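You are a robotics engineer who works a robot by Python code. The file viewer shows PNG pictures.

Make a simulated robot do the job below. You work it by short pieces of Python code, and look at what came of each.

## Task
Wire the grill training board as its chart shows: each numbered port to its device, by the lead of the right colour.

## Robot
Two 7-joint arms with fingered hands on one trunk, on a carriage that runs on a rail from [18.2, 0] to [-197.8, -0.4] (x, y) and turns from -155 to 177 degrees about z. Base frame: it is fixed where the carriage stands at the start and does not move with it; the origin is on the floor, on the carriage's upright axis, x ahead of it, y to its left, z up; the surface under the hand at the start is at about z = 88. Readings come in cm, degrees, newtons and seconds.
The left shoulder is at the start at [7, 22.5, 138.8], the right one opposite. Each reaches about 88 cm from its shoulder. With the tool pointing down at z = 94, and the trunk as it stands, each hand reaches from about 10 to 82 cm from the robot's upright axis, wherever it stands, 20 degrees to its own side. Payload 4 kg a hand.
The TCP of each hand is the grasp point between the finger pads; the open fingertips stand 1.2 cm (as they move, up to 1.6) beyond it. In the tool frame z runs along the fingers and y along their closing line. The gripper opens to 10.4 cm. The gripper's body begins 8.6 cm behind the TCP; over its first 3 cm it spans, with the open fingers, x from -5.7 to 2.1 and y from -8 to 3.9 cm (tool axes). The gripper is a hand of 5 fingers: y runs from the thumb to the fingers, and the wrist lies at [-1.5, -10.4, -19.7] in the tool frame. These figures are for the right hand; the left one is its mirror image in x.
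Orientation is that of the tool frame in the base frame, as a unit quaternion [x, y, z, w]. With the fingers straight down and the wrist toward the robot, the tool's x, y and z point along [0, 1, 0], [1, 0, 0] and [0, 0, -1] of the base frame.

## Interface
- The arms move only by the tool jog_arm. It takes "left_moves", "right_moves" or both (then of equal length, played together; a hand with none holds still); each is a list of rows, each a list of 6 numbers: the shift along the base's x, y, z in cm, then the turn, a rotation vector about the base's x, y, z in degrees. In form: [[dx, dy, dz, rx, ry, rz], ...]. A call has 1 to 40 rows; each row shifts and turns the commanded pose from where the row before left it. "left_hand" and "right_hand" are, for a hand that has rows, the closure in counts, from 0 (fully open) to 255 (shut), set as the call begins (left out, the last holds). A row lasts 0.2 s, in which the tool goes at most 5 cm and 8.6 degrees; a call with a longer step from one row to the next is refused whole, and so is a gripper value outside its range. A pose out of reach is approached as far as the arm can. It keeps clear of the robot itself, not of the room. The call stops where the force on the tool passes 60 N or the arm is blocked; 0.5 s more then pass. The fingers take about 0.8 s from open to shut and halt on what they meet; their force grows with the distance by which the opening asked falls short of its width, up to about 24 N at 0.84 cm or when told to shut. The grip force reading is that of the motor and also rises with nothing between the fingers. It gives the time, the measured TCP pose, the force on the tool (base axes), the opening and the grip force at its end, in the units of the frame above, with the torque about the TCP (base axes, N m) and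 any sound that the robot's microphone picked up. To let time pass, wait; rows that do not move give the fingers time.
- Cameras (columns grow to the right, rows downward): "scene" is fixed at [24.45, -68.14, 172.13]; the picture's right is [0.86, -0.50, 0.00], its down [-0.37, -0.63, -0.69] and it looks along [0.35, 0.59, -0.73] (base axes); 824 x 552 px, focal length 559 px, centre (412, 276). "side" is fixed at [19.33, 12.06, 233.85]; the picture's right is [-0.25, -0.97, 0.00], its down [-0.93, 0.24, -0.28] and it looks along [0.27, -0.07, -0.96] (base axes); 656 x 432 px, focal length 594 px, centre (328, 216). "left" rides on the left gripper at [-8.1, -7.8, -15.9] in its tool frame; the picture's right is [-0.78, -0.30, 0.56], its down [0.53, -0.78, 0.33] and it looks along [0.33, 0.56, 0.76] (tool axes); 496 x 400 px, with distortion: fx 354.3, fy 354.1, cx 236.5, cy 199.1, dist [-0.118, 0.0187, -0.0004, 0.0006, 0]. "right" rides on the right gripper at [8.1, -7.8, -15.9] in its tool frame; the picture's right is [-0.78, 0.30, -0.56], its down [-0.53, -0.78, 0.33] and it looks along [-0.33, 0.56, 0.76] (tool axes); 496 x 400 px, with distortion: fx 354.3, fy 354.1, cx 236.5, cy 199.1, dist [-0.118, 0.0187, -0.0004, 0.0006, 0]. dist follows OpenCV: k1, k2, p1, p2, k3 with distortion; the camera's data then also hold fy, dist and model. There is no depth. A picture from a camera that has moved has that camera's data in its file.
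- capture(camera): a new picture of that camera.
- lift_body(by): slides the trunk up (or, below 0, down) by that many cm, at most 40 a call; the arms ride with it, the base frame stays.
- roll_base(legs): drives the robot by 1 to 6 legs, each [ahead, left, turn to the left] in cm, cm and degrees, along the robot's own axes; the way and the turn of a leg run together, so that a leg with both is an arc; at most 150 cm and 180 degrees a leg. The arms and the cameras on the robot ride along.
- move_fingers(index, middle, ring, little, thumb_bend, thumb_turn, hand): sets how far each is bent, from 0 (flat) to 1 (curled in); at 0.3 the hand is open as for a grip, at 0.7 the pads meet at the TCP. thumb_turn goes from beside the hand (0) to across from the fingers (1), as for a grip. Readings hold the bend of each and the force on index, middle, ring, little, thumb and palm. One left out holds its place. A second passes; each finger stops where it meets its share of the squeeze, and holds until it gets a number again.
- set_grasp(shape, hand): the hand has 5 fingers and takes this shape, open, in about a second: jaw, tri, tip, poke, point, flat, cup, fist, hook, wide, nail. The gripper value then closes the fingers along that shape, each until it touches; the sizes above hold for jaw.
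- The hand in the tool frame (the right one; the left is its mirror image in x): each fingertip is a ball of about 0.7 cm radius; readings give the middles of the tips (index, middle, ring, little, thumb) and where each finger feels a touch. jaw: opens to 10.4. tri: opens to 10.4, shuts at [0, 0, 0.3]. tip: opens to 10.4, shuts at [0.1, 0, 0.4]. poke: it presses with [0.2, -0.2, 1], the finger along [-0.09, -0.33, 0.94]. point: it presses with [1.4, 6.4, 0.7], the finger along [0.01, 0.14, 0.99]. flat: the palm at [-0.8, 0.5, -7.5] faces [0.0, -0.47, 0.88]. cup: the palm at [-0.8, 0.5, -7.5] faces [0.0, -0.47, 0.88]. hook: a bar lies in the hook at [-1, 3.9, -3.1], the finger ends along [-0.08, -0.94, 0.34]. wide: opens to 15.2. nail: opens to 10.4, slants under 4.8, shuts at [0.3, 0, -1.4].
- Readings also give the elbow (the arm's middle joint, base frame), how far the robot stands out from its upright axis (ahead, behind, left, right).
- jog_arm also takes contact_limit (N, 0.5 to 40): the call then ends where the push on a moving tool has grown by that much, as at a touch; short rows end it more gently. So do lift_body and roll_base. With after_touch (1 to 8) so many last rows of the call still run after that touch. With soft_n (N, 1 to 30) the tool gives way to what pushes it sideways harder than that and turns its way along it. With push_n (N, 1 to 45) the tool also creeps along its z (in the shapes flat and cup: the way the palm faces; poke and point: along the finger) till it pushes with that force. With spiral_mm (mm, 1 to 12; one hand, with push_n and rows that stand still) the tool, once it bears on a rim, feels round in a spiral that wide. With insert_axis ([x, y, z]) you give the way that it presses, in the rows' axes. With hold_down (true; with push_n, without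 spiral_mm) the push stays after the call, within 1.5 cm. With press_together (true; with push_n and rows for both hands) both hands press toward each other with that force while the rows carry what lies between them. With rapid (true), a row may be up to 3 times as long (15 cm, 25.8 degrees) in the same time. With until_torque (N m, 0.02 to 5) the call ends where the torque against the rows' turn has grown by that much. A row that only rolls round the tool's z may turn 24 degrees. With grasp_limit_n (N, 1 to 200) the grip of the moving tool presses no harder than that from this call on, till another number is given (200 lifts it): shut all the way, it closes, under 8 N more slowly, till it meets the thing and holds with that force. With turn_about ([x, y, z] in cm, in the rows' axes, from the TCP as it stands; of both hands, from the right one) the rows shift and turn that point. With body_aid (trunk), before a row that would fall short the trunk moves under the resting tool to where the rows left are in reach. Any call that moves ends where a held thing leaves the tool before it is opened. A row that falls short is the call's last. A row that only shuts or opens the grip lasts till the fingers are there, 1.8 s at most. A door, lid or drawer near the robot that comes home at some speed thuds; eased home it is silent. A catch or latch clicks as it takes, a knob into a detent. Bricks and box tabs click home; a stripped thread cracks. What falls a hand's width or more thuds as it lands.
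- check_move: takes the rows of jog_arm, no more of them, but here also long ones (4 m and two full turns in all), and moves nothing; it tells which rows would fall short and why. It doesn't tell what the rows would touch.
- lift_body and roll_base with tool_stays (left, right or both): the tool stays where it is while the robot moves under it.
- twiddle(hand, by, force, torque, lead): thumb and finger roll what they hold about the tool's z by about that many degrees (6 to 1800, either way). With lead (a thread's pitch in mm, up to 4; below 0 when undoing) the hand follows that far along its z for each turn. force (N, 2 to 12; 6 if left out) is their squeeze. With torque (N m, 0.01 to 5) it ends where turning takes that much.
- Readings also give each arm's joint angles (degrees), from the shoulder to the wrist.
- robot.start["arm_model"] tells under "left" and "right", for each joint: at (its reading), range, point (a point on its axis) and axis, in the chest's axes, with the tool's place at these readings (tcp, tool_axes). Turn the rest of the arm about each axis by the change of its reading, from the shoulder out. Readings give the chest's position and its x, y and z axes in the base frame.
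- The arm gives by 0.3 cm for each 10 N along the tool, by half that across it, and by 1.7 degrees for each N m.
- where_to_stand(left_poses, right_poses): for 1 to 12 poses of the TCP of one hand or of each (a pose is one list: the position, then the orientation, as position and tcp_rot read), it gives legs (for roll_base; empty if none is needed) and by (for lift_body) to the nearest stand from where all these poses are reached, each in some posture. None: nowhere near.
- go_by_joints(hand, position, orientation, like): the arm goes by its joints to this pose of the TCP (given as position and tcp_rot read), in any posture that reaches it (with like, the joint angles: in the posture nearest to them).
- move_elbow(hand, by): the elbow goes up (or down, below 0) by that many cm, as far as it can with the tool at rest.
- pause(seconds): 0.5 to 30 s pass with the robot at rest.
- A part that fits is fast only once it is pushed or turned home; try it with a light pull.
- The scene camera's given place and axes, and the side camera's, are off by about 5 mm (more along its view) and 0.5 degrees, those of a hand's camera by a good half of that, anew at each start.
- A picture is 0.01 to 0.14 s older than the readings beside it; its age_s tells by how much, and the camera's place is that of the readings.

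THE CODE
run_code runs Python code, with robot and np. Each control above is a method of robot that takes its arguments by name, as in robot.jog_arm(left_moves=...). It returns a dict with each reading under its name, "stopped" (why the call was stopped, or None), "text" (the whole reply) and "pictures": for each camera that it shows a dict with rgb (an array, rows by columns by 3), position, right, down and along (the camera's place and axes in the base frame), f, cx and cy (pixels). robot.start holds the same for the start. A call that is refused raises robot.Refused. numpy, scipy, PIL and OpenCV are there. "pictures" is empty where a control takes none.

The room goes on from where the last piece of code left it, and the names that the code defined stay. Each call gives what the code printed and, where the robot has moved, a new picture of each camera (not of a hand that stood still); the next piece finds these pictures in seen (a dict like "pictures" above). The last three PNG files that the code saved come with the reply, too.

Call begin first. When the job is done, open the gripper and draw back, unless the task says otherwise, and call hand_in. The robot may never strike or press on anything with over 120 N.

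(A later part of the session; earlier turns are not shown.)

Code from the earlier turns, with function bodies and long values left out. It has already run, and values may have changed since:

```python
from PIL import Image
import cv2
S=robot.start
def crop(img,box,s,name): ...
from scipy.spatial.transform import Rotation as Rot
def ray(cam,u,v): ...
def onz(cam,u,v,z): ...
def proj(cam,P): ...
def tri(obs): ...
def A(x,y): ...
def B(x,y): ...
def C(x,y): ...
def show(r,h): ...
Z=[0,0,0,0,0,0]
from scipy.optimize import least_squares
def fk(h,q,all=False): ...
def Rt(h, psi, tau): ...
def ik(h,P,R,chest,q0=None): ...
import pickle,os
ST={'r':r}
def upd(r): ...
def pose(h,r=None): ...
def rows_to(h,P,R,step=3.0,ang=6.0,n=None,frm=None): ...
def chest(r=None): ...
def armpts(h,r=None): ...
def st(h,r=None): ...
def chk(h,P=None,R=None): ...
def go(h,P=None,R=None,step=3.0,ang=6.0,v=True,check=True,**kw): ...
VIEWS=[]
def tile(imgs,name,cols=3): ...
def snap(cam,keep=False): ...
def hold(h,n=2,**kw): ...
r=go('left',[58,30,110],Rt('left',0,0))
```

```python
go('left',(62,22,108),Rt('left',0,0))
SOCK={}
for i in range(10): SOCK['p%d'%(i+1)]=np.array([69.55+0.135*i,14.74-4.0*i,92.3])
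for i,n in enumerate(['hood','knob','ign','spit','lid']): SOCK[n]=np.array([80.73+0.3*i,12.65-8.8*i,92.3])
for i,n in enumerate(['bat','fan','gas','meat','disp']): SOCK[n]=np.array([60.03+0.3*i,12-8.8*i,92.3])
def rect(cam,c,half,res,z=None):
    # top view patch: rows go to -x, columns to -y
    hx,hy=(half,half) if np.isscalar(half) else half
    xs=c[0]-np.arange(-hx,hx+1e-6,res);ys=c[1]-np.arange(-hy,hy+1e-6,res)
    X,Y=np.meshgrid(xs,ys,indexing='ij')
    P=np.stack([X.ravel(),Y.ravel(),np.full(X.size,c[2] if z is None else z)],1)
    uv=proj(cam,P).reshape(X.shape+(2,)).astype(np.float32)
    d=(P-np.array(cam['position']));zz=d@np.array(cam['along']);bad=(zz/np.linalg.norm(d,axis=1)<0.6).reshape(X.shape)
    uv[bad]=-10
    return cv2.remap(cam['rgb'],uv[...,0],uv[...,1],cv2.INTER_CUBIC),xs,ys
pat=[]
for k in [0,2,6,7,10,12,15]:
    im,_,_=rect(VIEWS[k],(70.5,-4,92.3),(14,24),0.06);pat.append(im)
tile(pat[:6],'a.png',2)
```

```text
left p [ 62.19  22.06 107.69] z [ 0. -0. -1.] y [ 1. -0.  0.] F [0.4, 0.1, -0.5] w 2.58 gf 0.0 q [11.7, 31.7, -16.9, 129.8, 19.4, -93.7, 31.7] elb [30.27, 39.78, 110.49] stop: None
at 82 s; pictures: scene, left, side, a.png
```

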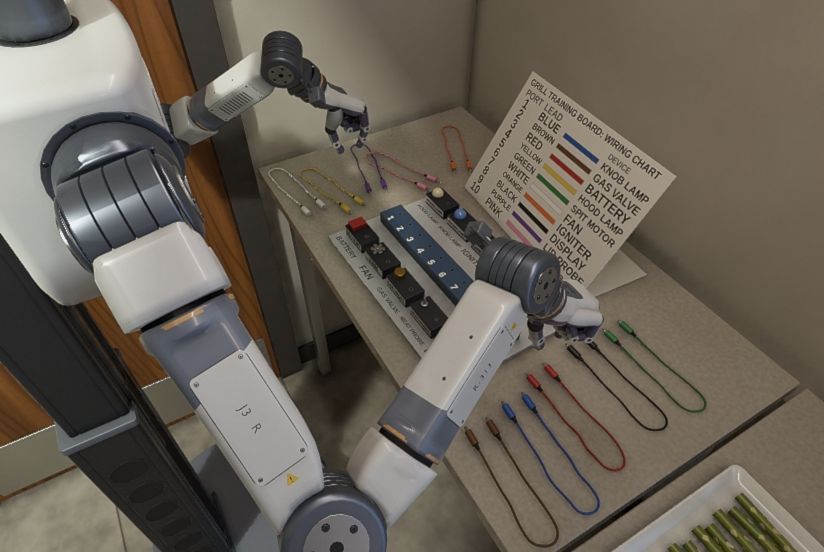

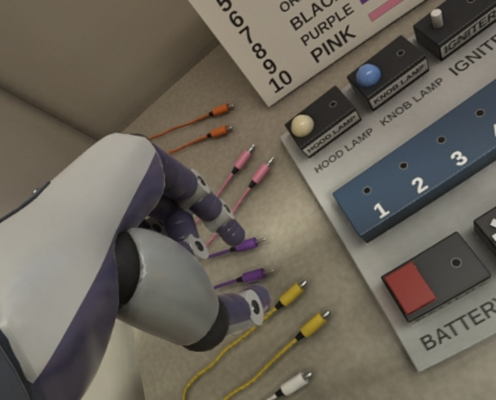

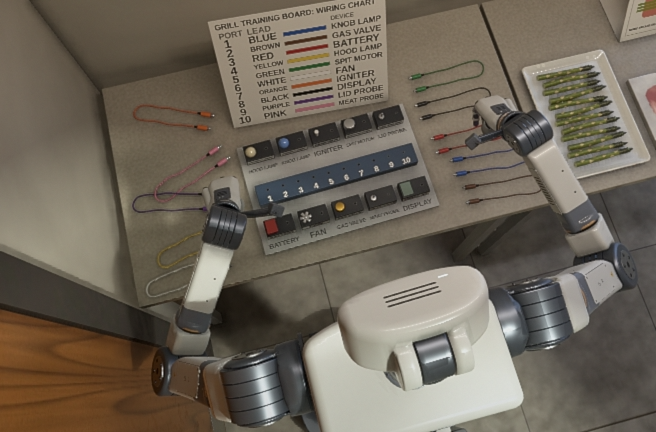

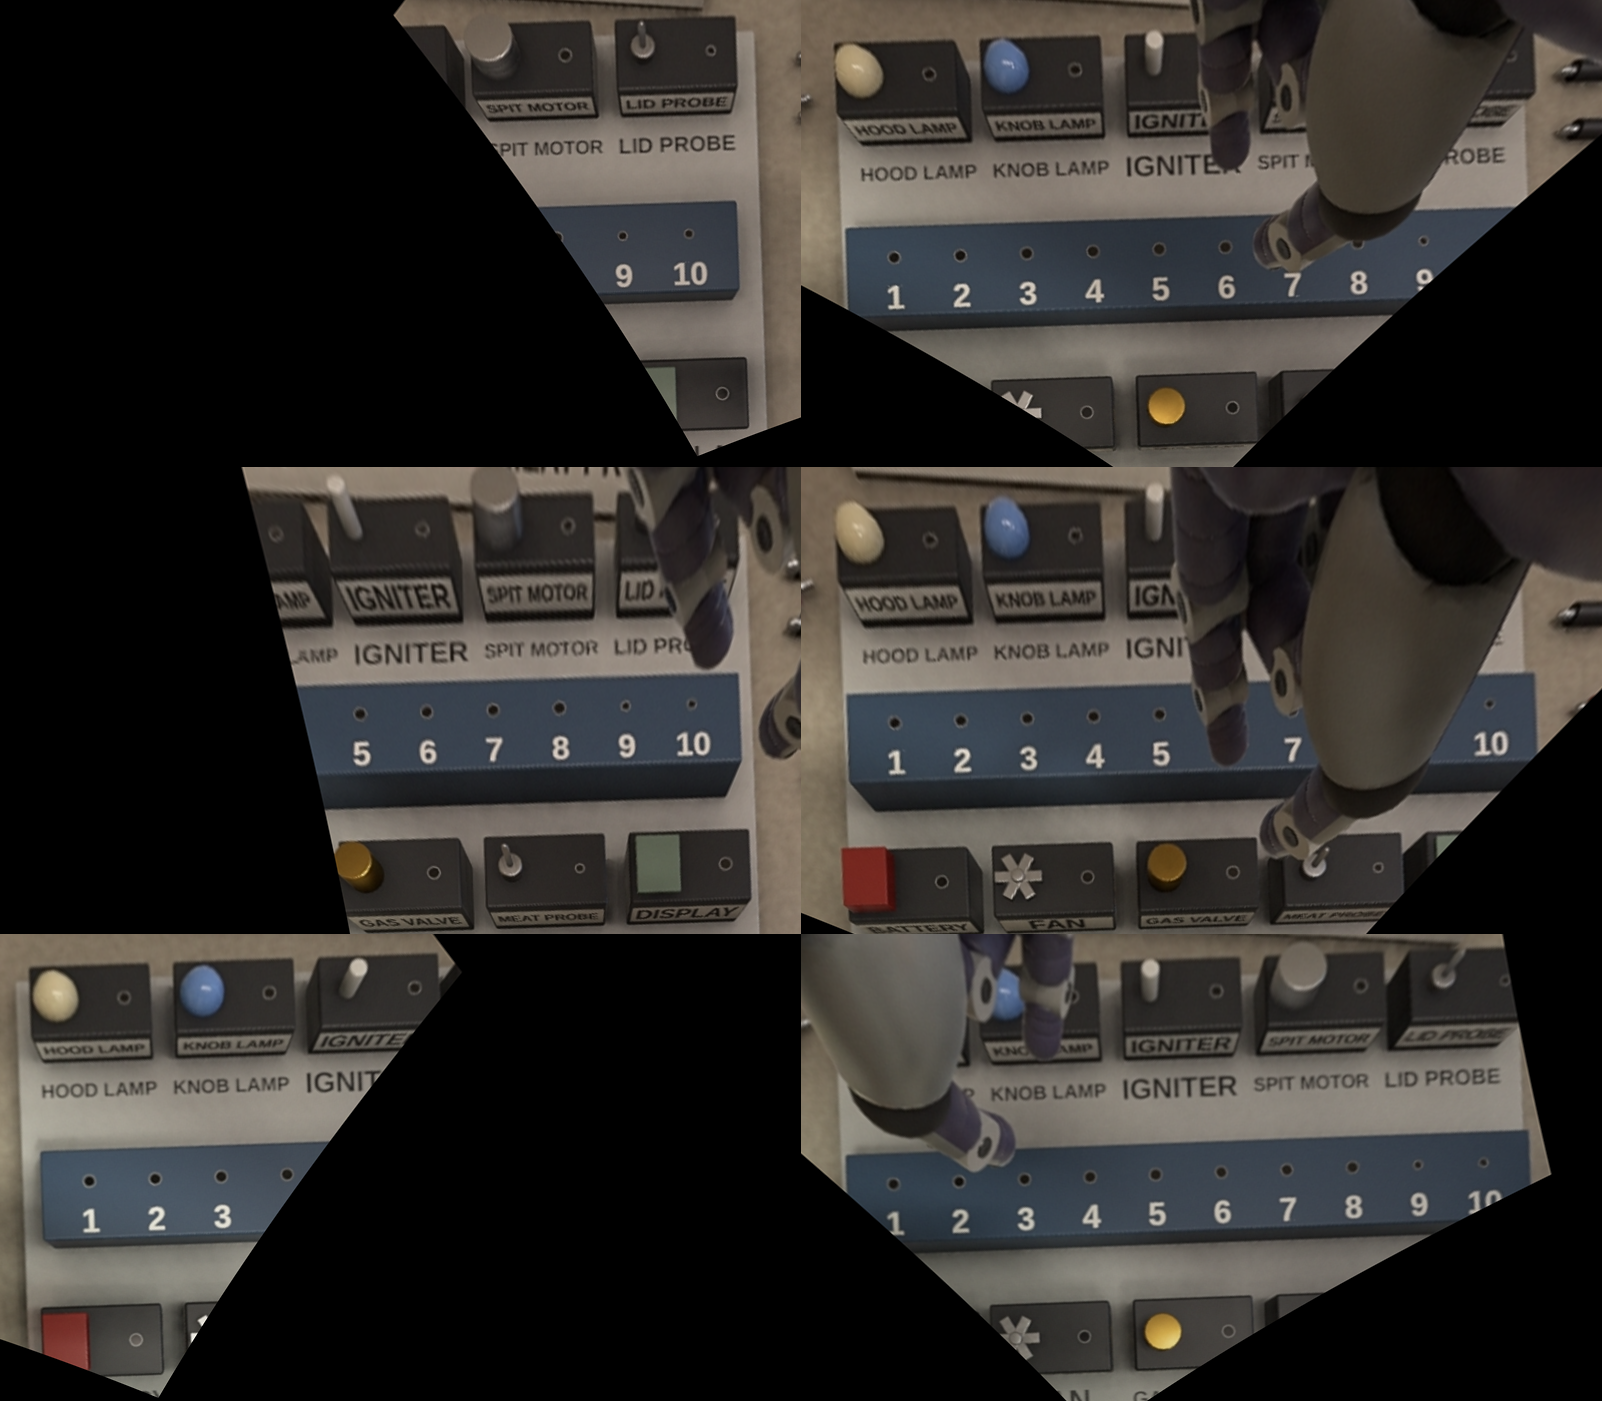

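```python
from scipy import ndimage as ndi
SMALL={'p9','p10','lid','meat'}
def ringT(small,res=0.025):
    n=int(0.6/res);g=np.arange(-n,n+1)*res;rr=np.hypot(*np.meshgrid(g,g))
    r0=0.235 if small else 0.345
    T=np.where(rr<r0-0.055,-0.5,np.where(rr<r0+0.045,1.0,0.0))
    return ndi.gaussian_filter(T,0.045/res).astype(np.float32)
def findsock(cam,name,P,half=1.3,res=0.025):
    uv=proj(cam,P);H,W=cam['rgb'].shape[:2]
    d=P-cam['position']
    if not(8<uv[0]<W-8 and 8<uv[1]<H-8) or d@cam['along']/np.linalg.norm(d)<0.7: return None
    im,xs,ys=rect(cam,P,half,res);g=im[...,0].astype(np.float32)
    T=ringT(name in SMALL);m=cv2.matchTemplate(g,T,cv2.TM_CCOEFF_NORMED)
    i,j=np.unravel_index(m.argmax(),m.shape);n=T.shape[0]//2
    if i in(0,m.shape[0]-1) or j in (0,m.shape[1]-1): return None
    di=0.5*(m[i-1,j]-m[i+1,j])/(m[i-1,j]-2*m[i,j]+m[i+1,j]);dj=0.5*(m[i,j-1]-m[i,j+1])/(m[i,j-1]-2*m[i,j]+m[i,j+1])
    Q=np.array([xs[0]-(i+n+di)*res,ys[0]-(j+n+dj)*res,P[2]])
    return proj(cam,Q),float(m.max()),Q
OBS=[]
for k,v in enumerate(VIEWS):
    for n,P in SOCK.items():
        f=findsock(v,n,P)
        el=(v['position']-P)[2]/np.linalg.norm(v['position']-P)
        if f and f[1]>0.68 and el>0.5: OBS.append((k,n,f[0],f[1]))
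print(len(OBS),[sum(o[0]==k for o in OBS) for k in range(len(VIEWS))])
def camR(c): return np.stack([c['right'],c['down'],c['along']],1)
def adj(c,x):
    # x: shift and turn in the camera's own axes
    R=camR(c);U,_,Vt=np.linalg.svd(R);R=U@Vt
    R2=R@Rot.from_rotvec(np.radians(x[3:6])).as_matrix()
    d=dict(c);d['position']=np.array(c['position'])+R@x[:3];d['right'],d['down'],d['along']=R2.T;return d
names=list(SOCK)
def unpack(x):
    return {'right':x[:6],'left':x[6:12]},x[12:72].reshape(20,3),x[72:].reshape(-1,6)
def resid(x,full=True):
    cal,Ps,dv=unpack(x);out=[]
    cams=[adj(adj(v,cal[v['name']]),dv[k]) for k,v in enumerate(VIEWS)]
    for k,n,uv,s in OBS: out+=list((proj(cams[k],Ps[names.index(n)])-uv)/0.3)
    if not full: return np.array(out).reshape(-1,2)*0.3
    out+=list(x[:12]/np.array([.3,.3,.3,.4,.4,.4]*2));out+=list((dv/np.array([.03,.03,.03,.08,.08,.08])).ravel())
    out+=list((Ps[:,2]-Ps[:,2].mean())/0.02)
    return np.array(out)
x0=np.r_[np.zeros(12),np.array([SOCK[n] for n in names]).ravel(),np.zeros(6*len(VIEWS))]
s=least_squares(resid,x0,loss='soft_l1')
cal,Ps,dv=unpack(s.x);e=resid(s.x,False)
print(cal);print('rms',np.sqrt((e**2).mean()),'max',np.abs(e).max())
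for n,p in zip(names,Ps): print(n,p,sum(o[1]==n for o in OBS))
print(dv)
```

```text
152 [5, 9, 11, 7, 8, 6, 10, 12, 7, 6, 7, 7, 14, 12, 12, 12, 7]
{'right': array([-0.02, -0.1 ,  0.32, -0.02,  0.09, -0.21]), 'left': array([ 0.16, -0.09, -0.16, -0.23,  0.23,  0.06])}
rms 0.0769595375467235 max 0.27507303699124463
p1 [69.46 14.51 91.99] 5
p2 [69.59 10.52 91.99] 9
p3 [69.74  6.53 91.99] 9
p4 [69.88  2.53 91.99] 11
p5 [70.02 -1.45 91.99] 13
p6 [70.16 -5.44 91.99] 12
p7 [70.31 -9.44 91.99] 9
p8 [ 70.45 -13.43  92.  ] 10
p9 [ 70.59 -17.42  91.99] 10
p10 [ 70.74 -21.41  91.99] 8
hood [80.52 12.41 91.99] 5
knob [80.83  3.63 91.99] 8
ign [81.15 -5.15 91.99] 7
spit [ 81.46 -13.93  91.99] 8
lid [ 81.76 -22.72  91.99] 4
bat [59.87 11.66 91.99] 2
fan [60.18  2.89 91.99] 6
gas [60.49 -5.89 91.99] 7
meat [ 60.81 -14.67  91.99] 6
disp [ 61.12 -23.47  91.99] 3
[[-0.    0.01 -0.02 -0.02 -0.03 -0.02]
 [-0.   -0.02 -0.02  0.13 -0.05 -0.01]
 [ 0.02 -0.03  0.03  0.07  0.11  0.01]
 [ 0.02  0.01  0.01 -0.03  0.13  0.01]
 [-0.    0.01  0.04 -0.09  0.03 -0.01]
 [-0.    0.03 -0.01 -0.06 -0.01 -0.02]
 [-0.01 -0.03  0.01  0.04 -0.06  0.01]
 [-0.02  0.   -0.06 -0.02 -0.02  0.06]
 [ 0.03 -0.01  0.    0.06  0.09 -0.02]
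 [-0.03  0.01  0.   -0.04 -0.15 -0.01]
 [-0.    0.04 -0.   -0.16  0.    0.02]
 [ 0.01  0.02  0.04 -0.1  -0.01  0.06]
 [-0.04 -0.02 -0.04  0.14 -0.05 -0.01]
 [ 0.01 -0.01  0.    0.01  0.05 -0.03]
 [-0.   -0.01  0.05  0.04 -0.04  0.02]
 [ 0.02  0.02 -0.01 -0.07  0.08 -0.02]
 [-0.   -0.04 -0.02  0.15 -0.   -0.02]]
at 82 s; pictures: none, as the robot has not moved
```

```python
CAL=dict(cal);SOCK={n:p.copy() for n,p in zip(names,Ps)}
for p in SOCK.values(): p[2]=92.0
fixedobs={'side':[('hood',A(264,593)),('knob',A(396,557)),('ign',A(527,521)),('spit',A(656,486)),('lid',A(785,452)),('bat',A(349,890)),('fan',A(487,852)),('p1',A(271,759)),('gas',A(619,813)),('meat',A(753,776)),('disp',A(886,738)),('p5',A(514,691)),('p8',A(695,641)),('p10',A(815,607))],
'scene':[('hood',C(792,373)),('knob',C(884,462)),('ign',B(226,759)),('spit',B(336,864)),('lid',B(458,981)),('bat',C(467,505)),('fan',C(552,606)),('p1',C(599,416))]}
for cn in ['side','scene']:
    c=S['pictures'][cn]
    f=lambda x: np.r_[np.concatenate([(proj(adj(c,x),SOCK[n])-uv)/0.2 for n,uv in fixedobs[cn]]),x/np.array([.5,.5,.8,.5,.5,.5])]
    s2=least_squares(f,np.zeros(6));CAL[cn]=s2.x;print(cn,s2.x,np.abs(s2.fun[:-6]).max()*0.2)
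def snap(cam,keep=False):
    r=robot.capture(camera=cam);c=adj(r['pictures'][cam],CAL[cam])
    if cam in('left','right'): c['tcp']=pose(cam)
    c['name']=cam
    return c
def grid(im,xs,ys,step=2,col=(255,255,0)):
    im=np.ascontiguousarray(im.copy());res=xs[0]-xs[1]
    for x in np.arange(np.ceil(xs[-1]/step)*step,xs[0],step):
        i=int(round((xs[0]-x)/res));cv2.putText(im,'%g'%x,(0,i+4),0,0.4,col,1)
        for y in np.arange(np.ceil(ys[-1]/step)*step,ys[0],step):
            j=int(round((ys[0]-y)/res));cv2.drawMarker(im,(j,i),col,0,4,1)
    for y in np.arange(np.ceil(ys[-1]/step)*step,ys[0],step):
        j=int(round((ys[0]-y)/res));cv2.putText(im,'%g'%y,(j-10,10),0,0.4,col,1)
    return im
def top(cam,c,half,res,step=2):
    im,xs,ys=rect(cam,np.array(c,float),half,res);return grid(im,xs,ys,step)
cr=snap('right');cl=snap('left')
Image.fromarray(top(cr,(76,-38,88.65),(20,14),0.035)).save('a.png')
Image.fromarray(top(cl,(76,32,88.65),(22,14),0.035)).save('b.png')
pickle.dump((CAL,SOCK),open('cal.pkl','wb'))
```

```text
side [ 0.49 -0.17  0.21 -0.15 -0.06 -0.18] 0.5122510148731863
scene [-0.1   0.16  0.54 -0.15  0.09 -0.3 ] 0.2589093332542234
at 82 s; pictures: a.png, b.png
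```

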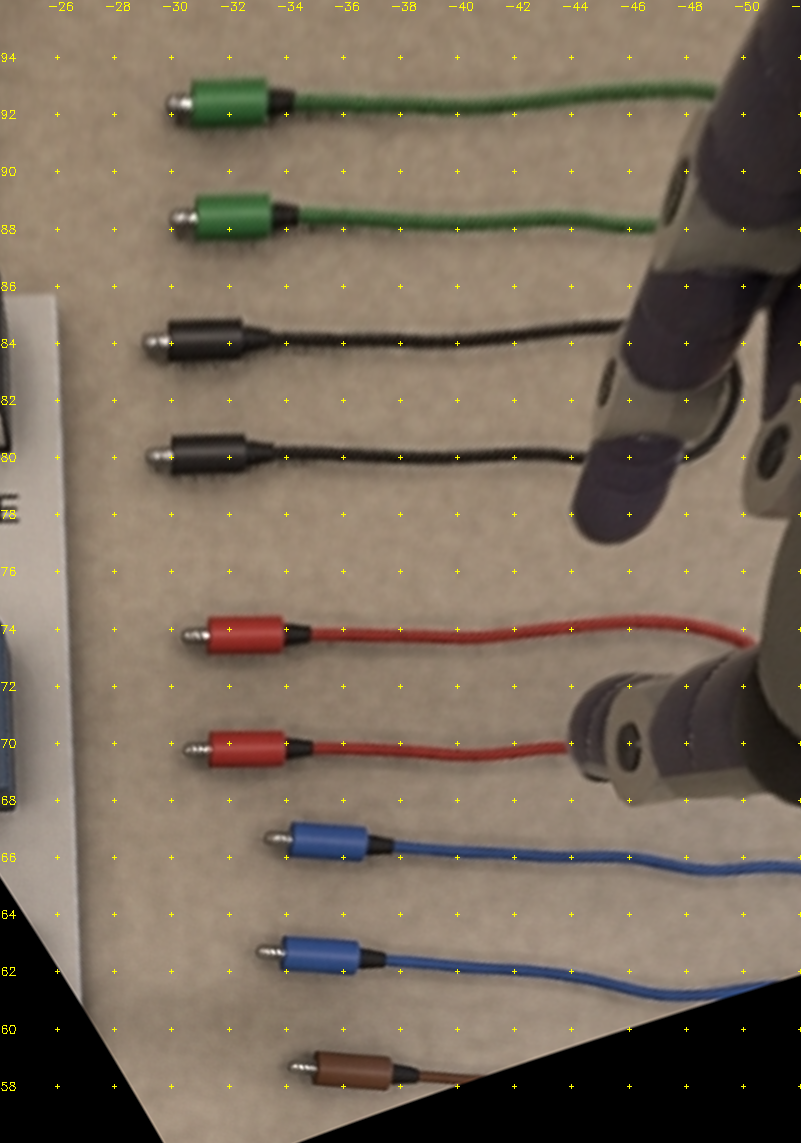

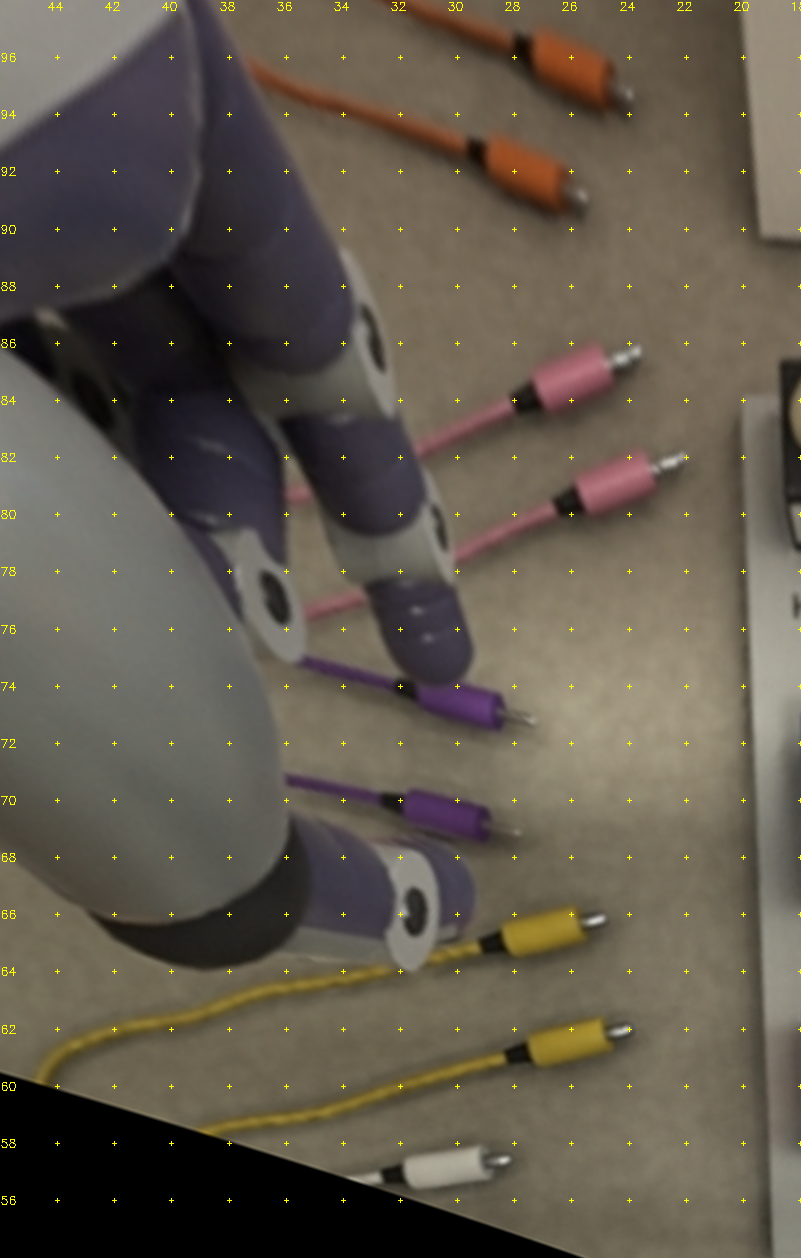

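```python
# camera mounts in the tool frame
MOUNT={}
for h in ['left','right']:
    c=snap(h);p,R=c['tcp'];MOUNT[h]=(R.T@(c['position']-p),R.T@camR(c));print(h,*MOUNT[h])
def ikb(h,P,R,q0=None,r=None):
    c,Rc=chest(r);q,e=ik(h,Rc.T@(np.array(P,float)-c),Rc.T@R,np.zeros(3),q0 if q0 is not None else (r or ST['r'])[h+'_joint angles'])
    pts=fk(h,q,True)[2]@Rc.T+c
    return q,e,pts[3],pts[5]
def look_pose(h,campos,target,roll,pix=None):
    pix=pix or ((350,180) if h=='left' else (130,180))
    t,Rm=MOUNT[h];d=Rm@np.array([(pix[0]-236.5)/354,(pix[1]-199)/354,1]);d/=np.linalg.norm(d)
    w=np.array(target,float)-campos;w/=np.linalg.norm(w)
    R0=Rt(h,45,0);a=R0@d;ax=np.cross(a,w);R=Rot.from_rotvec(ax/np.linalg.norm(ax)*np.arccos(a@w)).as_matrix()@R0
    R=Rot.from_rotvec(w*np.radians(roll)).as_matrix()@R
    return np.array(campos)-R@t,R
for roll in range(-90,91,30):
    P,R=look_pose('left',np.array([62,12,116.]),(62,-22,113),roll);print(roll,P,R[:,2],*ikb('left',P,R))
print(*ikb('right',(62,-22,110),Rt('right',90,0)))
print(*ikb('right',(62,-22,110),Rt('right',60,0)))
```

```text
left [ -8.43  -7.96 -16.08] [[-0.78  0.54  0.33]
 [-0.3  -0.78  0.55]
 [ 0.55  0.33  0.76]]
right [  7.88  -7.77 -15.59] [[-0.77 -0.54 -0.34]
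 [ 0.3  -0.78  0.56]
 [-0.56  0.33  0.76]]
-90 [ 57.95  -5.72 108.08] [-0.4  -0.9   0.18] [  9.53  19.1  -30.9   96.35  99.2  -50.69  38.33] 9.928699803944145e-05 [ 29.12  32.67 106.92] [ 56.87  16.62 107.61]
-60 [ 61.66  -5.61 106.91] [-0.48 -0.88 -0.05] [ 15.42  13.7  -27.49  84.04 105.71 -56.65   0.84] 0.00014527371463212696 [ 32.61  29.67 107.07] [ 61.94  16.74 106.23]
-30 [ 65.46  -5.69 107.74] [-0.43 -0.86 -0.29] [ 23.3   10.45 -26.08  74.43 110.36 -62.66 -31.36] 0.0001855421088642348 [ 36.99  27.82 108.51] [ 67.02  16.63 107.55]
0 [ 68.33  -5.92 110.35] [-0.26 -0.84 -0.47] [ 30.33   9.4  -26.42  70.42 112.98 -67.27 -58.61] 0.00021833089708996628 [ 40.62  27.19 110.48] [ 70.76  16.3  111.23]
30 [ 69.51  -6.24 114.05] [-0.03 -0.83 -0.55] [ 34.78  10.43 -27.92  73.56 113.63 -69.58 -81.7 ] 0.00023674220978626897 [ 42.68  27.75 112.06] [ 72.15  15.86 116.28]
60 [ 68.67  -6.58 117.83] [ 0.21 -0.84 -0.5 ] [  36.24   12.99  -29.61   82.61  111.99  -69.76 -102.1 ] 0.00025419452795879497 [ 43.18  29.19 112.78] [ 70.82  15.41 121.34]
90 [ 66.05  -6.83 120.69] [ 0.4  -0.85 -0.34] [  34.8    16.19  -30.77   94.75  107.65  -68.77 -121.71] 0.0003131238458208125 [ 42.27  31.01 112.59] [ 67.13  15.08 125.07]
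[ 55.12  60.62 -60.71 104.61 103.53 -69.48 -55.58] 0.0001251626024147602 [ 37.55 -51.25 129.05] [ 63.5  -32.45 129.72]
[ 47.69  66.38 -56.02 116.3   84.38 -56.27 -18.41] 0.00016749638930653248 [ 34.01 -52.97 129.29] [ 58.07 -31.8  129.72]
at 82 s; pictures: none, as the robot has not moved
```

```python
go('right',(64,-24,110),Rt('right',80,0),right_hand=222)
P,R=look_pose('left',np.array([62,14,116.]),(63,-24,114),-20)
go('left',P,R);hold('left')
cl=snap('left')
def rectplane(cam,o,u,v,hu,hv,res):
    us=np.arange(hu[0],hu[1],res);vs=np.arange(hv[0],hv[1],res)
    U,V=np.meshgrid(us,vs);P=o+U.reshape(-1,1)*u+V.reshape(-1,1)*v
    uv=proj(cam,P).reshape(U.shape+(2,)).astype(np.float32)
    im=cv2.remap(cam['rgb'],uv[...,0],uv[...,1],cv2.INTER_CUBIC)
    return im,us,vs
def grid2(im,us,vs,step=1,col=(255,255,0)):
    im=np.ascontiguousarray(im.copy());res=us[1]-us[0]
    for a in np.arange(np.ceil(us[0]/step)*step,us[-1],step):
        j=int(round((a-us[0])/res));cv2.putText(im,'%g'%a,(j-6,10),0,0.4,col,1)
        for b in np.arange(np.ceil(vs[0]/step)*step,vs[-1],step):
            i=int(round((b-vs[0])/res));cv2.drawMarker(im,(j,i),col,0,3,1)
    for b in np.arange(np.ceil(vs[0]/step)*step,vs[-1],step):
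        i=int(round((b-vs[0])/res));cv2.putText(im,'%g'%b,(0,i+4),0,0.4,col,1)
    return im
p,Rr=pose('right')
im,us,vs=rectplane(cl,p+2*Rr[:,1],Rr[:,0],Rr[:,2],(-9,12),(-20,3),0.025)
Image.fromarray(grid2(im,us,vs)).save('a.png');print(Rr.T@(cl['position']-p))
```

```text
right p [ 63.75 -23.98 110.02] z [ 0. -0. -1.] y [ 0.17  0.99 -0.  ] F [0.8, 0.6, -0.4] w 1.5 gf 0.0 q [29.6, 46.0, -20.8, 103.7, 84.1, -88.3, -48.6] elb [35.51, -46.48, 118.73] stop: None
left p [ 67.11  -4.04 109.5 ] z [-0.36 -0.87 -0.34] y [ 0.63 -0.5   0.6 ] F [0.2, -0.4, 0.2] w 2.58 gf 0.0 q [24.6, 9.4, -21.5, 72.8, 111.0, -67.1, -42.3] elb [37.79, 27.65, 108.86] stop: None
[ 8.41 36.89 -6.13]
at 90 s; pictures: scene, right, left, side, a.png
```

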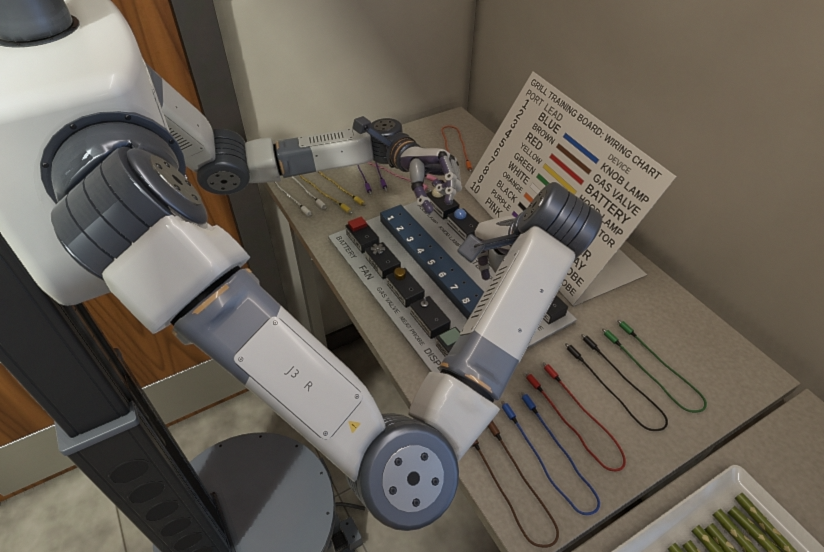

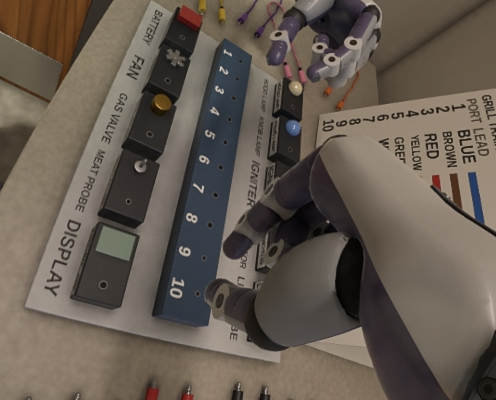

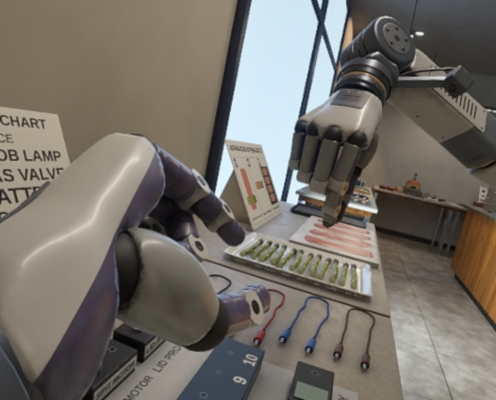

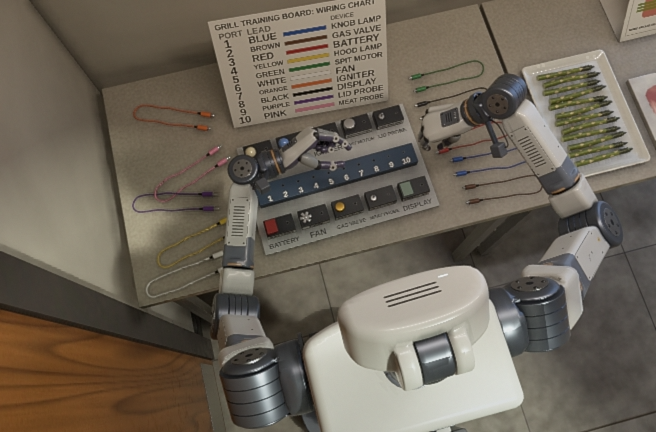

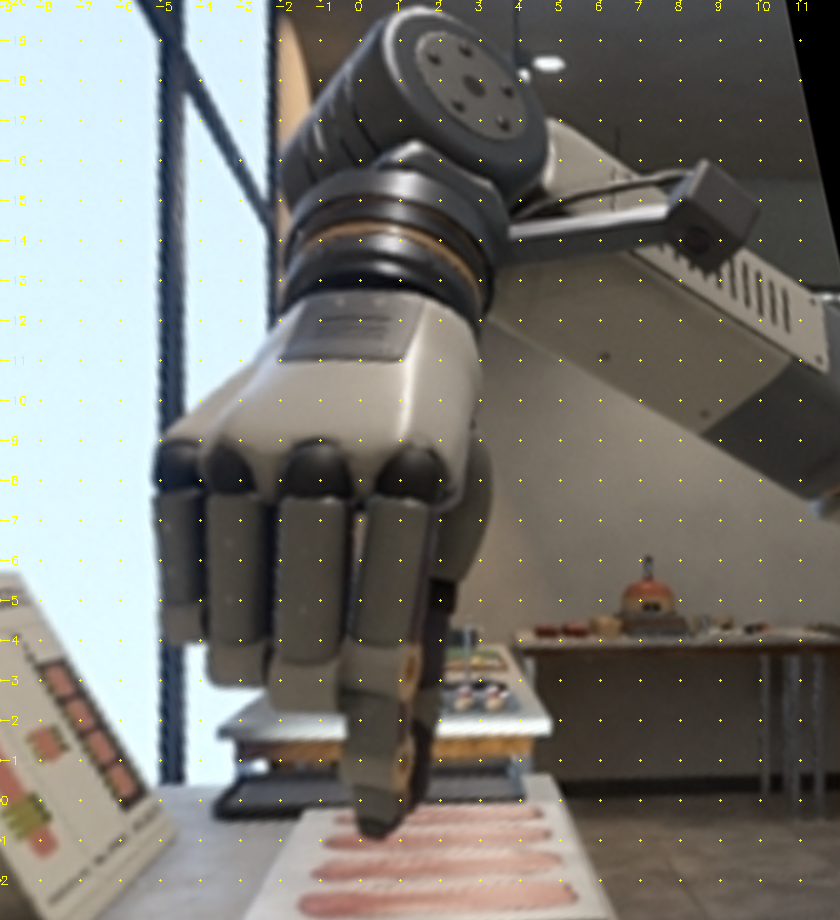

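```python
go('left',(60,22,108),Rt('left',0,0))
def iks(h,P,R,cx,cz,hd,q0=None):
    c=np.array([cx,0,cz]);Rc=Rot.from_euler('z',hd,degrees=True).as_matrix()
    q,e=ik(h,Rc.T@(np.array(P,float)-c),Rc.T@R,np.zeros(3),q0 if q0 is not None else [25,30,-25,100,40,-70,0])
    pts=fk(h,q,True)[2]@Rc.T+c
    return np.round(q),round(e,1),pts[3],pts[5]
for cx,cz,hd in [(18,128,0),(18,122,0),(18,130,15),(18,122,15),(18,130,25)]:
    print(cx,cz,hd)
    print('  pick',*iks('right',(92.4,-32,88.9),Rt('right',0,40),cx,cz,hd))
    print('  spit',*iks('right',(81.5,-14,93.5),Rt('right',60,-50),cx,cz,hd))
    print('  p5  ',*iks('right',(70,-1.5,93.5),Rt('right',60,-50),cx,cz,hd))
```

```text
SHORT by 0.5345091205957114
left p [ 59.55  21.76 108.16] z [ 0.01  0.   -1.  ] y [1.   0.01 0.01] F [0.3, 0.5, 0.1] w 2.58 gf 0.0 q [14.1, 45.1, -26.3, 134.2, 24.0, -89.5, 46.2] elb [29.95, 45.74, 115.11] stop: None
18 128 0
  pick [ 62.  20.   2.   7.  64. -57. -34.] 0.3 [ 54.15 -34.45 115.05] [ 81.7  -45.7  103.14]
  spit [ 34.  33. -52. 102.   7. -52. -15.] 0.0 [ 42.6  -39.64 104.41] [ 64.03 -15.98 107.33]
  p5   [ 23.  17. -58. 114. -15. -71. -12.] 0.0 [ 38.92 -30.99  98.1 ] [ 52.53  -3.48 107.33]
18 122 0
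  pick [ 55.  27. -18.  33.  78. -60. -14.] 0.0 [ 51.15 -37.52 106.16] [ 81.95 -45.82 103.04]
  spit [ 44.  37. -57. 108.  13. -58. -12.] 0.0 [ 45.33 -41.55 102.41] [ 64.03 -15.98 107.33]
  p5   [ 29.  17. -57. 120.  -9. -80. -14.] 0.0 [ 42.2  -30.61  93.74] [ 52.53  -3.48 107.32]
18 130 15
  pick [ 34.  37.   6.  39.  77. -60. -20.] 0.0 [ 52.08 -35.74 108.84] [ 81.95 -45.83 103.04]
  spit [ 18.  50. -41. 111.   0. -51.  -2.] 0.0 [ 45.42 -42.04 108.76] [ 64.03 -15.98 107.33]
  p5   [  5.  23. -39. 122. -21. -68. -14.] 0.0 [ 37.62 -30.4   98.36] [ 52.53  -3.48 107.32]
18 122 15
  pick [ 31.  46.  -3.  54.  83. -61.  -5.] 0.0 [ 50.45 -39.91 102.86] [ 81.95 -45.83 103.04]
  spit [ 33.  59. -50. 120.  11. -59.   2.] 0.0 [ 48.98 -44.28 106.88] [ 64.03 -15.98 107.33]
  p5   [  9.  17. -33. 131. -16. -81. -26.] 0.0 [ 39.29 -26.83  89.8 ] [ 52.53  -3.48 107.32]
18 130 25
  pick [ 17.  44.  22.  48.  80. -61. -18.] 0.0 [ 51.89 -35.68 107.59] [ 81.95 -45.83 103.04]
  spit [ 13.  68. -45. 117.  -6. -51.  22.] 0.0 [ 51.07 -43.71 116.84] [ 64.03 -15.98 107.33]
  p5   [ -7.  26. -27. 128. -24. -68. -13.] 0.0 [ 38.2  -30.92  99.03] [ 52.53  -3.48 107.32]
at 93 s; pictures: scene, right, left, side
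```

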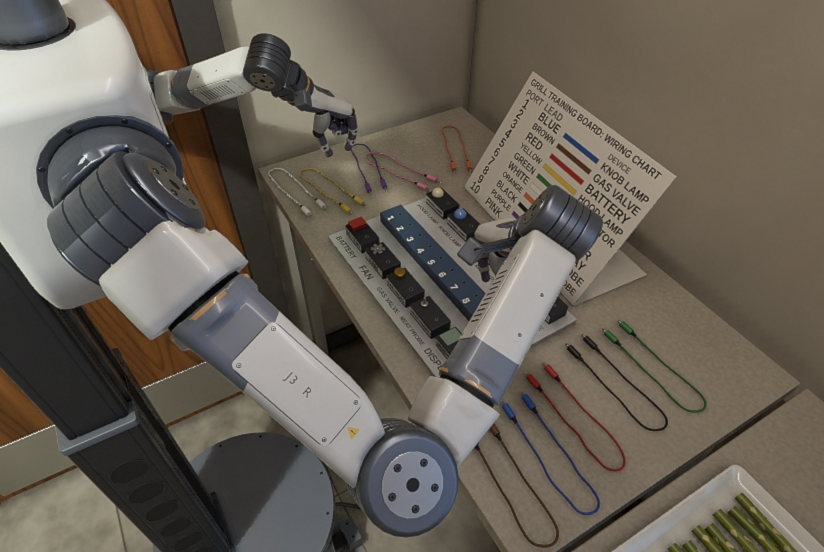

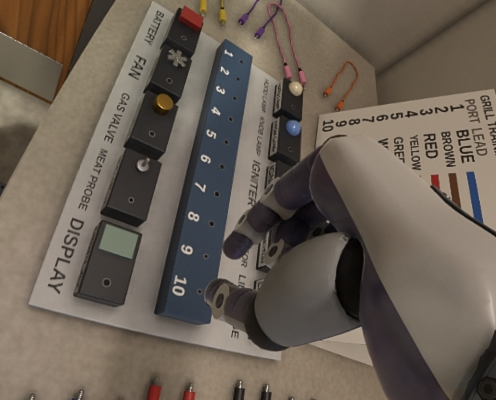

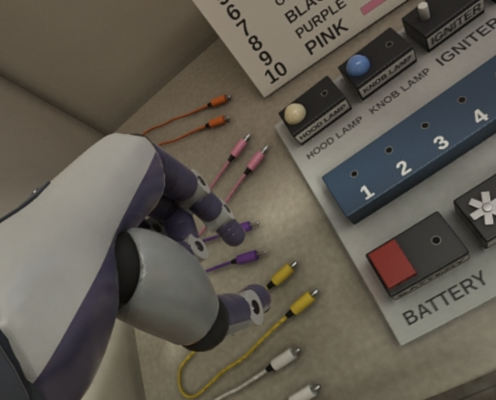

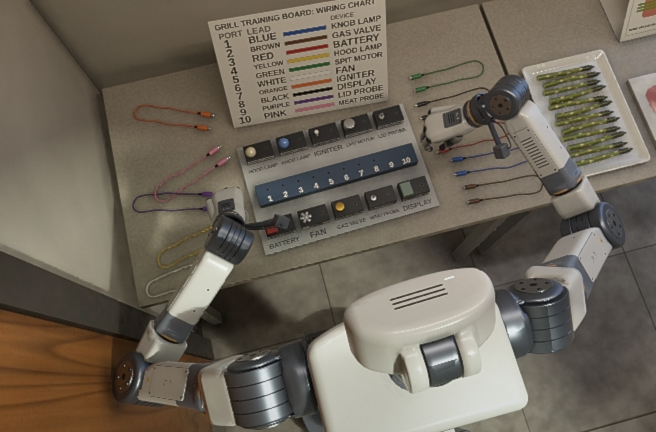

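```python
print(ST['r']['text'])
r=upd(robot.move_elbow(hand='left',by=-7));print(r['text'])
```

```text
clock: 93.2
left_position: [59.55, 21.76, 108.16]
left_tcp_rot: [0.705, 0.709, 0.005, 0.003]
left_contact_force: [0.3, 0.5, 0.1]
left_moment: [0.02, -0.03, -0.01]
left_grip_width: 2.58
left_grip_force: 0.0
left_shape: tip
left_bend: [0.59, 0.93, 0.95, 0.96, 0.59, 1.0]
left_finger forces: [0.0, 0.0, 0.1, 0.1, 0.0, 0.1]
left_fingertips: [[0.06, 1.94, 0.4], [0.89, -0.3, -4.75], [2.55, -0.7, -5.47], [3.58, -0.86, -6.11], [0.05, -2.09, 0.26]]
left_joint angles: [14.1, 45.1, -26.3, 134.2, 24.0, -89.5, 46.2]
left_elbow: [29.95, 45.74, 115.11]
right_position: [63.44, -24.46, 110.04]
right_tcp_rot: [0.086, 0.996, 0.002, 0.004]
right_contact_force: [0.5, -0.2, -0.7]
right_moment: [0.02, 0.0, 0.0]
right_grip_width: 1.5
right_grip_force: 0.0
right_shape: tip
right_bend: [0.65, 0.93, 0.95, 0.96, 0.65, 1.0]
right_finger forces: [0.0, 0.0, 0.0, 0.0, 0.0, 0.0]
right_fingertips: [[0.19, 1.31, 0.44], [-0.86, -0.33, -4.7], [-2.5, -0.66, -5.61], [-3.6, -0.8, -6.12], [-0.05, -1.52, 0.32]]
right_joint angles: [29.7, 45.9, -20.8, 103.7, 84.0, -88.3, -48.4]
right_elbow: [35.71, -46.52, 118.69]
left joints allow a turn about the tool's z of: [240.0, -30.0]
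the left forearm leant on something, up to 30 N
trunk travel left (down, up): [-88.3, 5.7]
robot x, y, heading: [15.34, -0.28, -0.1]
stands out: [54.9, 234.8, 53.2, 54.9]
chest position: [14.81, -0.59, 138.8]
chest axes: [[1.0, 0.0002, 0.0027], [-0.0002, 1.0, 0.0042], [-0.0027, -0.0042, 1.0]]
clock: 94.5
left_position: [59.88, 22.04, 107.94]
left_tcp_rot: [0.706, 0.708, 0.0, -0.001]
left_contact_force: [-0.9, 1.1, 0.2]
left_moment: [0.03, 0.0, -0.02]
left_grip_width: 2.58
left_grip_force: 0.0
left_shape: tip
left_bend: [0.59, 0.93, 0.95, 0.96, 0.59, 1.0]
left_finger forces: [0.1, 0.0, 0.1, 0.0, 0.0, 0.0]
left_fingertips: [[0.06, 1.94, 0.4], [0.89, -0.3, -4.75], [2.55, -0.7, -5.47], [3.58, -0.86, -6.11], [0.05, -2.09, 0.26]]
left_joint angles: [6.4, 25.3, -11.0, 134.0, 15.3, -97.7, 25.3]
left_elbow: [27.39, 36.58, 108.4]
right_position: [63.74, -24.06, 110.0]
right_tcp_rot: [0.087, 0.996, 0.0, 0.001]
right_contact_force: [-0.8, -0.1, -0.3]
right_moment: [0.03, 0.0, -0.01]
right_grip_width: 1.5
right_grip_force: 0.1
right_shape: tip
right_bend: [0.65, 0.93, 0.95, 0.96, 0.65, 1.0]
right_finger forces: [0.0, 0.0, 0.0, 0.0, 0.1, 0.0]
right_fingertips: [[0.19, 1.31, 0.44], [-0.86, -0.33, -4.7], [-2.5, -0.66, -5.61], [-3.6, -0.8, -6.12], [-0.05, -1.52, 0.32]]
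right_joint angles: [29.7, 46.0, -20.8, 103.8, 84.1, -88.4, -48.4]
right_elbow: [35.56, -46.47, 118.83]
the left forearm leant on something, up to 21 N
trunk travel left (down, up): [-88.3, 5.7]
robot x, y, heading: [15.35, -0.28, -0.1]
stands out: [55.1, 234.9, 43.5, 54.5]
chest position: [15.02, -0.07, 138.76]
chest axes: [[1.0, 0.0, 0.0001], [0.0, 1.0, 0.0004], [-0.0001, -0.0004, 1.0]]
at 95 s; pictures: scene, right, left, side
```

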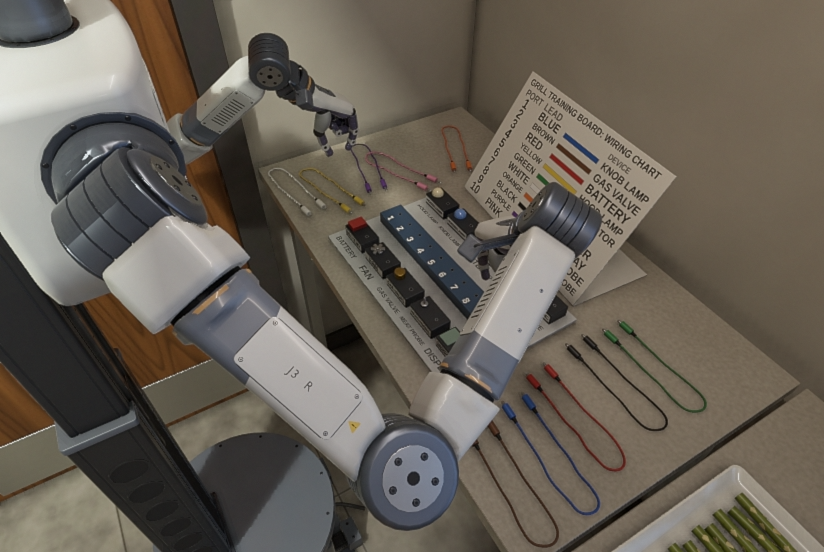

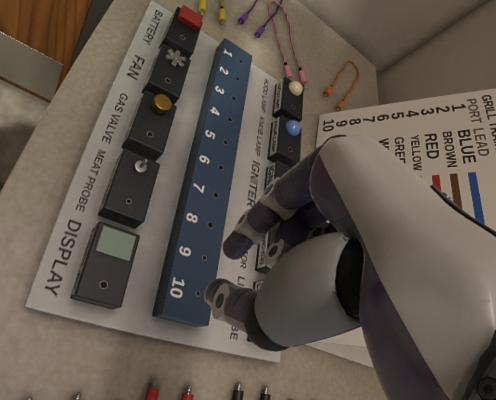

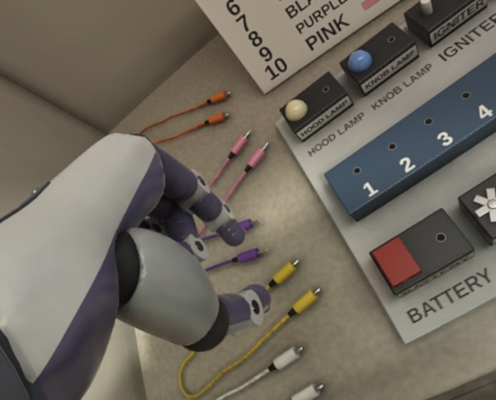

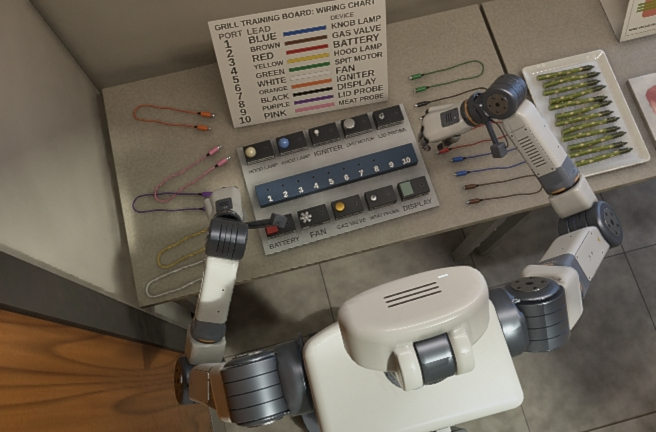

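```python
KNOWN=('clock','left_','right_','trunk travel','robot x, y','stands out','chest ','left joints allow','right joints allow')
LOG=[]
def upd(r):
    ST['r']=r
    for l in r['text'].split('\n'):
        if l and not l.startswith(KNOWN): print('  >>',l);LOG.append((r.get('clock'),l))
    return r
def jac(h,q):
    p,R=fk(h,q);J=np.zeros((6,7))
    for i in range(7):
        q2=np.array(q,float);q2[i]+=0.1;p2,R2=fk(h,q2)
        J[:,i]=np.r_[(p2-p),np.degrees(Rot.from_matrix(R2@R.T).as_rotvec())]/0.1
    return J
def simrows(h,rows):
    c,Rc=chest();q=np.array(ST['r'][h+'_joint angles'],float);out=[]
    for row in rows:
        d=np.r_[Rc.T@row[:3],Rc.T@row[3:]]
        for k in range(2): q=q+np.linalg.pinv(jac(h,q),1e-3)@d/2
        pts=fk(h,q,True)[2]@Rc.T+c;out.append((q.copy(),pts[3],pts[5]))
    return out
YMAX=41.0
def tuck(target=36.0):
    for k in range(3):
        e=ST['r']['left_elbow']
        if e[1]<=target+0.5: break
        upd(robot.move_elbow(hand='left',by=-float(np.clip((e[1]-target)*0.7,1,5))))
        if ST['r']['left_elbow'][1]>e[1]-0.3: break
def go(h,P=None,R=None,step=3.0,ang=6.0,v=True,check=True,**kw):
    p0,R0=pose(h);P=p0 if P is None else np.array(P,float);R=R0 if R is None else R
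    if check:
        c=robot.check_move(**{h+'_moves':rows_to(h,P,R,5,8.5)})
        if [x for x in c if 'fall short' in x and c[x]]:
            print(c['text'].split('\n')[0]);raise RuntimeError('would fall short')
    rows=rows_to(h,P,R,step,ang)
    while rows:
        n=min(40,len(rows))
        if h=='left':
            def pick_n():
                y0=ST['r']['left_elbow'][1];sim=simrows(h,rows[:6]);n=0
                for k,s_ in enumerate(sim):
                    if s_[1][1]+0.5*(k+1)>YMAX and s_[1][1]>y0-0.1: break
                    n=k+1
                return n
            n=pick_n()
            if n==0:
                tuck();n=pick_n()
                if n==0: st(h);raise RuntimeError('left elbow too near the door')
        r=upd(robot.jog_arm(**{h+'_moves':rows[:n]},**kw));rows=rows[n:]
        if r['stopped']: print('STOPPED',r['stopped']);break
        if h=='left' and r['left_elbow'][1]>YMAX: tuck()
        e=r[h+'_elbow']
        if e[0]>40 and e[2]<99: print('LOW ELBOW',e)
    if not r['stopped']:
        e=np.linalg.norm(pose(h)[0]-P)
        if e>0.5: print('SHORT by',e)
    if v: st(h)
    return ST['r']
go('left',(52,14,108),Rt('left',20,0));tuck(32);st('left')
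print(ST['r']['stands out'])
```

```text
left hand would fall short: row 3 (row 3: joint 4 at its end (1 is at the shoulder); short by 1.6 cm and 3.0 degrees; the last pose is in reach with the trunk moved by 5.0 cm; with body_aid the robot looks for a place from which the rows are in reach)
Traceback (most recent call last):
  File "code19", line 59, in <module>
    go('left',(52,14,108),Rt('left',20,0));tuck(32);st('left')
    ~~^^^^^^^^^^^^^^^^^^^^^^^^^^^^^^^^^^^^
  File "code19", line 34, in go
    print(c['text'].split('\n')[0]);raise RuntimeError('would fall short')
                                    ^^^^^^^^^^^^^^^^^^^^^^^^^^^^^^^^^^^^^^
RuntimeError: would fall short
at 95 s; pictures: scene, side
```

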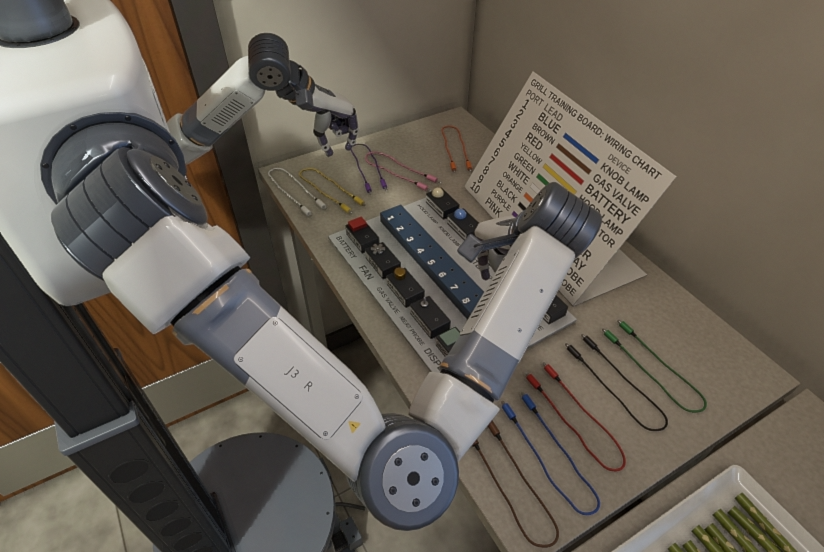

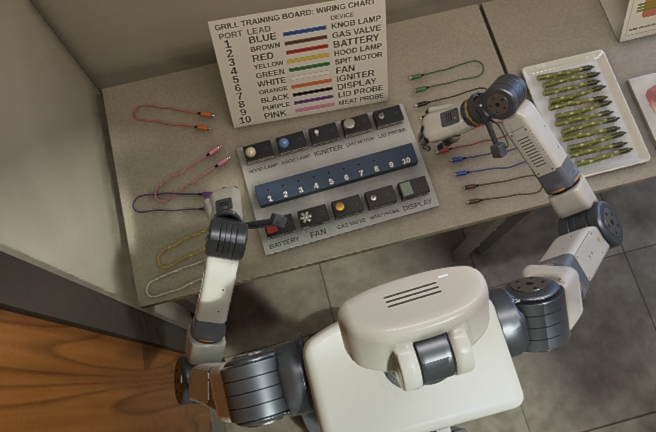

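```python
go('left',(64,18,114),Rt('left',0,0));tuck(33)
go('right',(72,-38,114),Rt('right',0,15),right_hand=195)
r=upd(robot.roll_base(legs=[[2.5,0,0],[0,0,13]]));print(r['robot x, y, heading'],r['stands out'])
r=upd(robot.lift_body(by=-8));st('left');st('right');print(chest())
```

```text
left p [ 63.84  18.06 113.91] z [ 0.  0. -1.] y [1. 0. 0.] F [0.3, 0.1, 0.4] w 2.58 gf 0.0 q [23.6, 19.0, -17.5, 129.3, 14.1, -109.7, 27.0] elb [36.65, 33.14, 109.73] stop: None
right p [ 72.04 -38.06 113.81] z [-0.    0.26 -0.97] y [ 1. -0. -0.] F [0.6, -0.3, -0.1] w 2.6 gf 0.0 q [23.5, 51.5, -5.0, 99.5, 60.7, -75.8, 17.3] elb [32.26, -49.07, 119.97] stop: None
[17.7, -0.06, 12.9] [61.4, 234.2, 65.0, 56.4]
left p [ 61.25  28.49 106.08] z [ 0.01  0.   -1.  ] y [0.97 0.23 0.01] F [0.2, 1.5, 0.4] w 2.58 gf 0.1 q [23.5, 19.0, -17.4, 129.5, 14.1, -109.6, 27.1] elb [31.21, 37.11, 101.75] stop: None
right p [ 81.57 -24.16 106.04] z [-0.06  0.25 -0.97] y [0.97 0.23 0.  ] F [-0.1, 0.0, -1.4] w 2.6 gf 0.1 q [23.5, 51.6, -4.9, 99.8, 60.7, -75.9, 17.4] elb [45.61, -43.74, 111.84] stop: None
(array([ 17.58,   0.02, 130.64]), array([[ 0.97, -0.22, -0.  ],
       [ 0.22,  0.97,  0.  ],
       [ 0.  , -0.  ,  1.  ]]))
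at 103 s; pictures: scene, right, left, side
```

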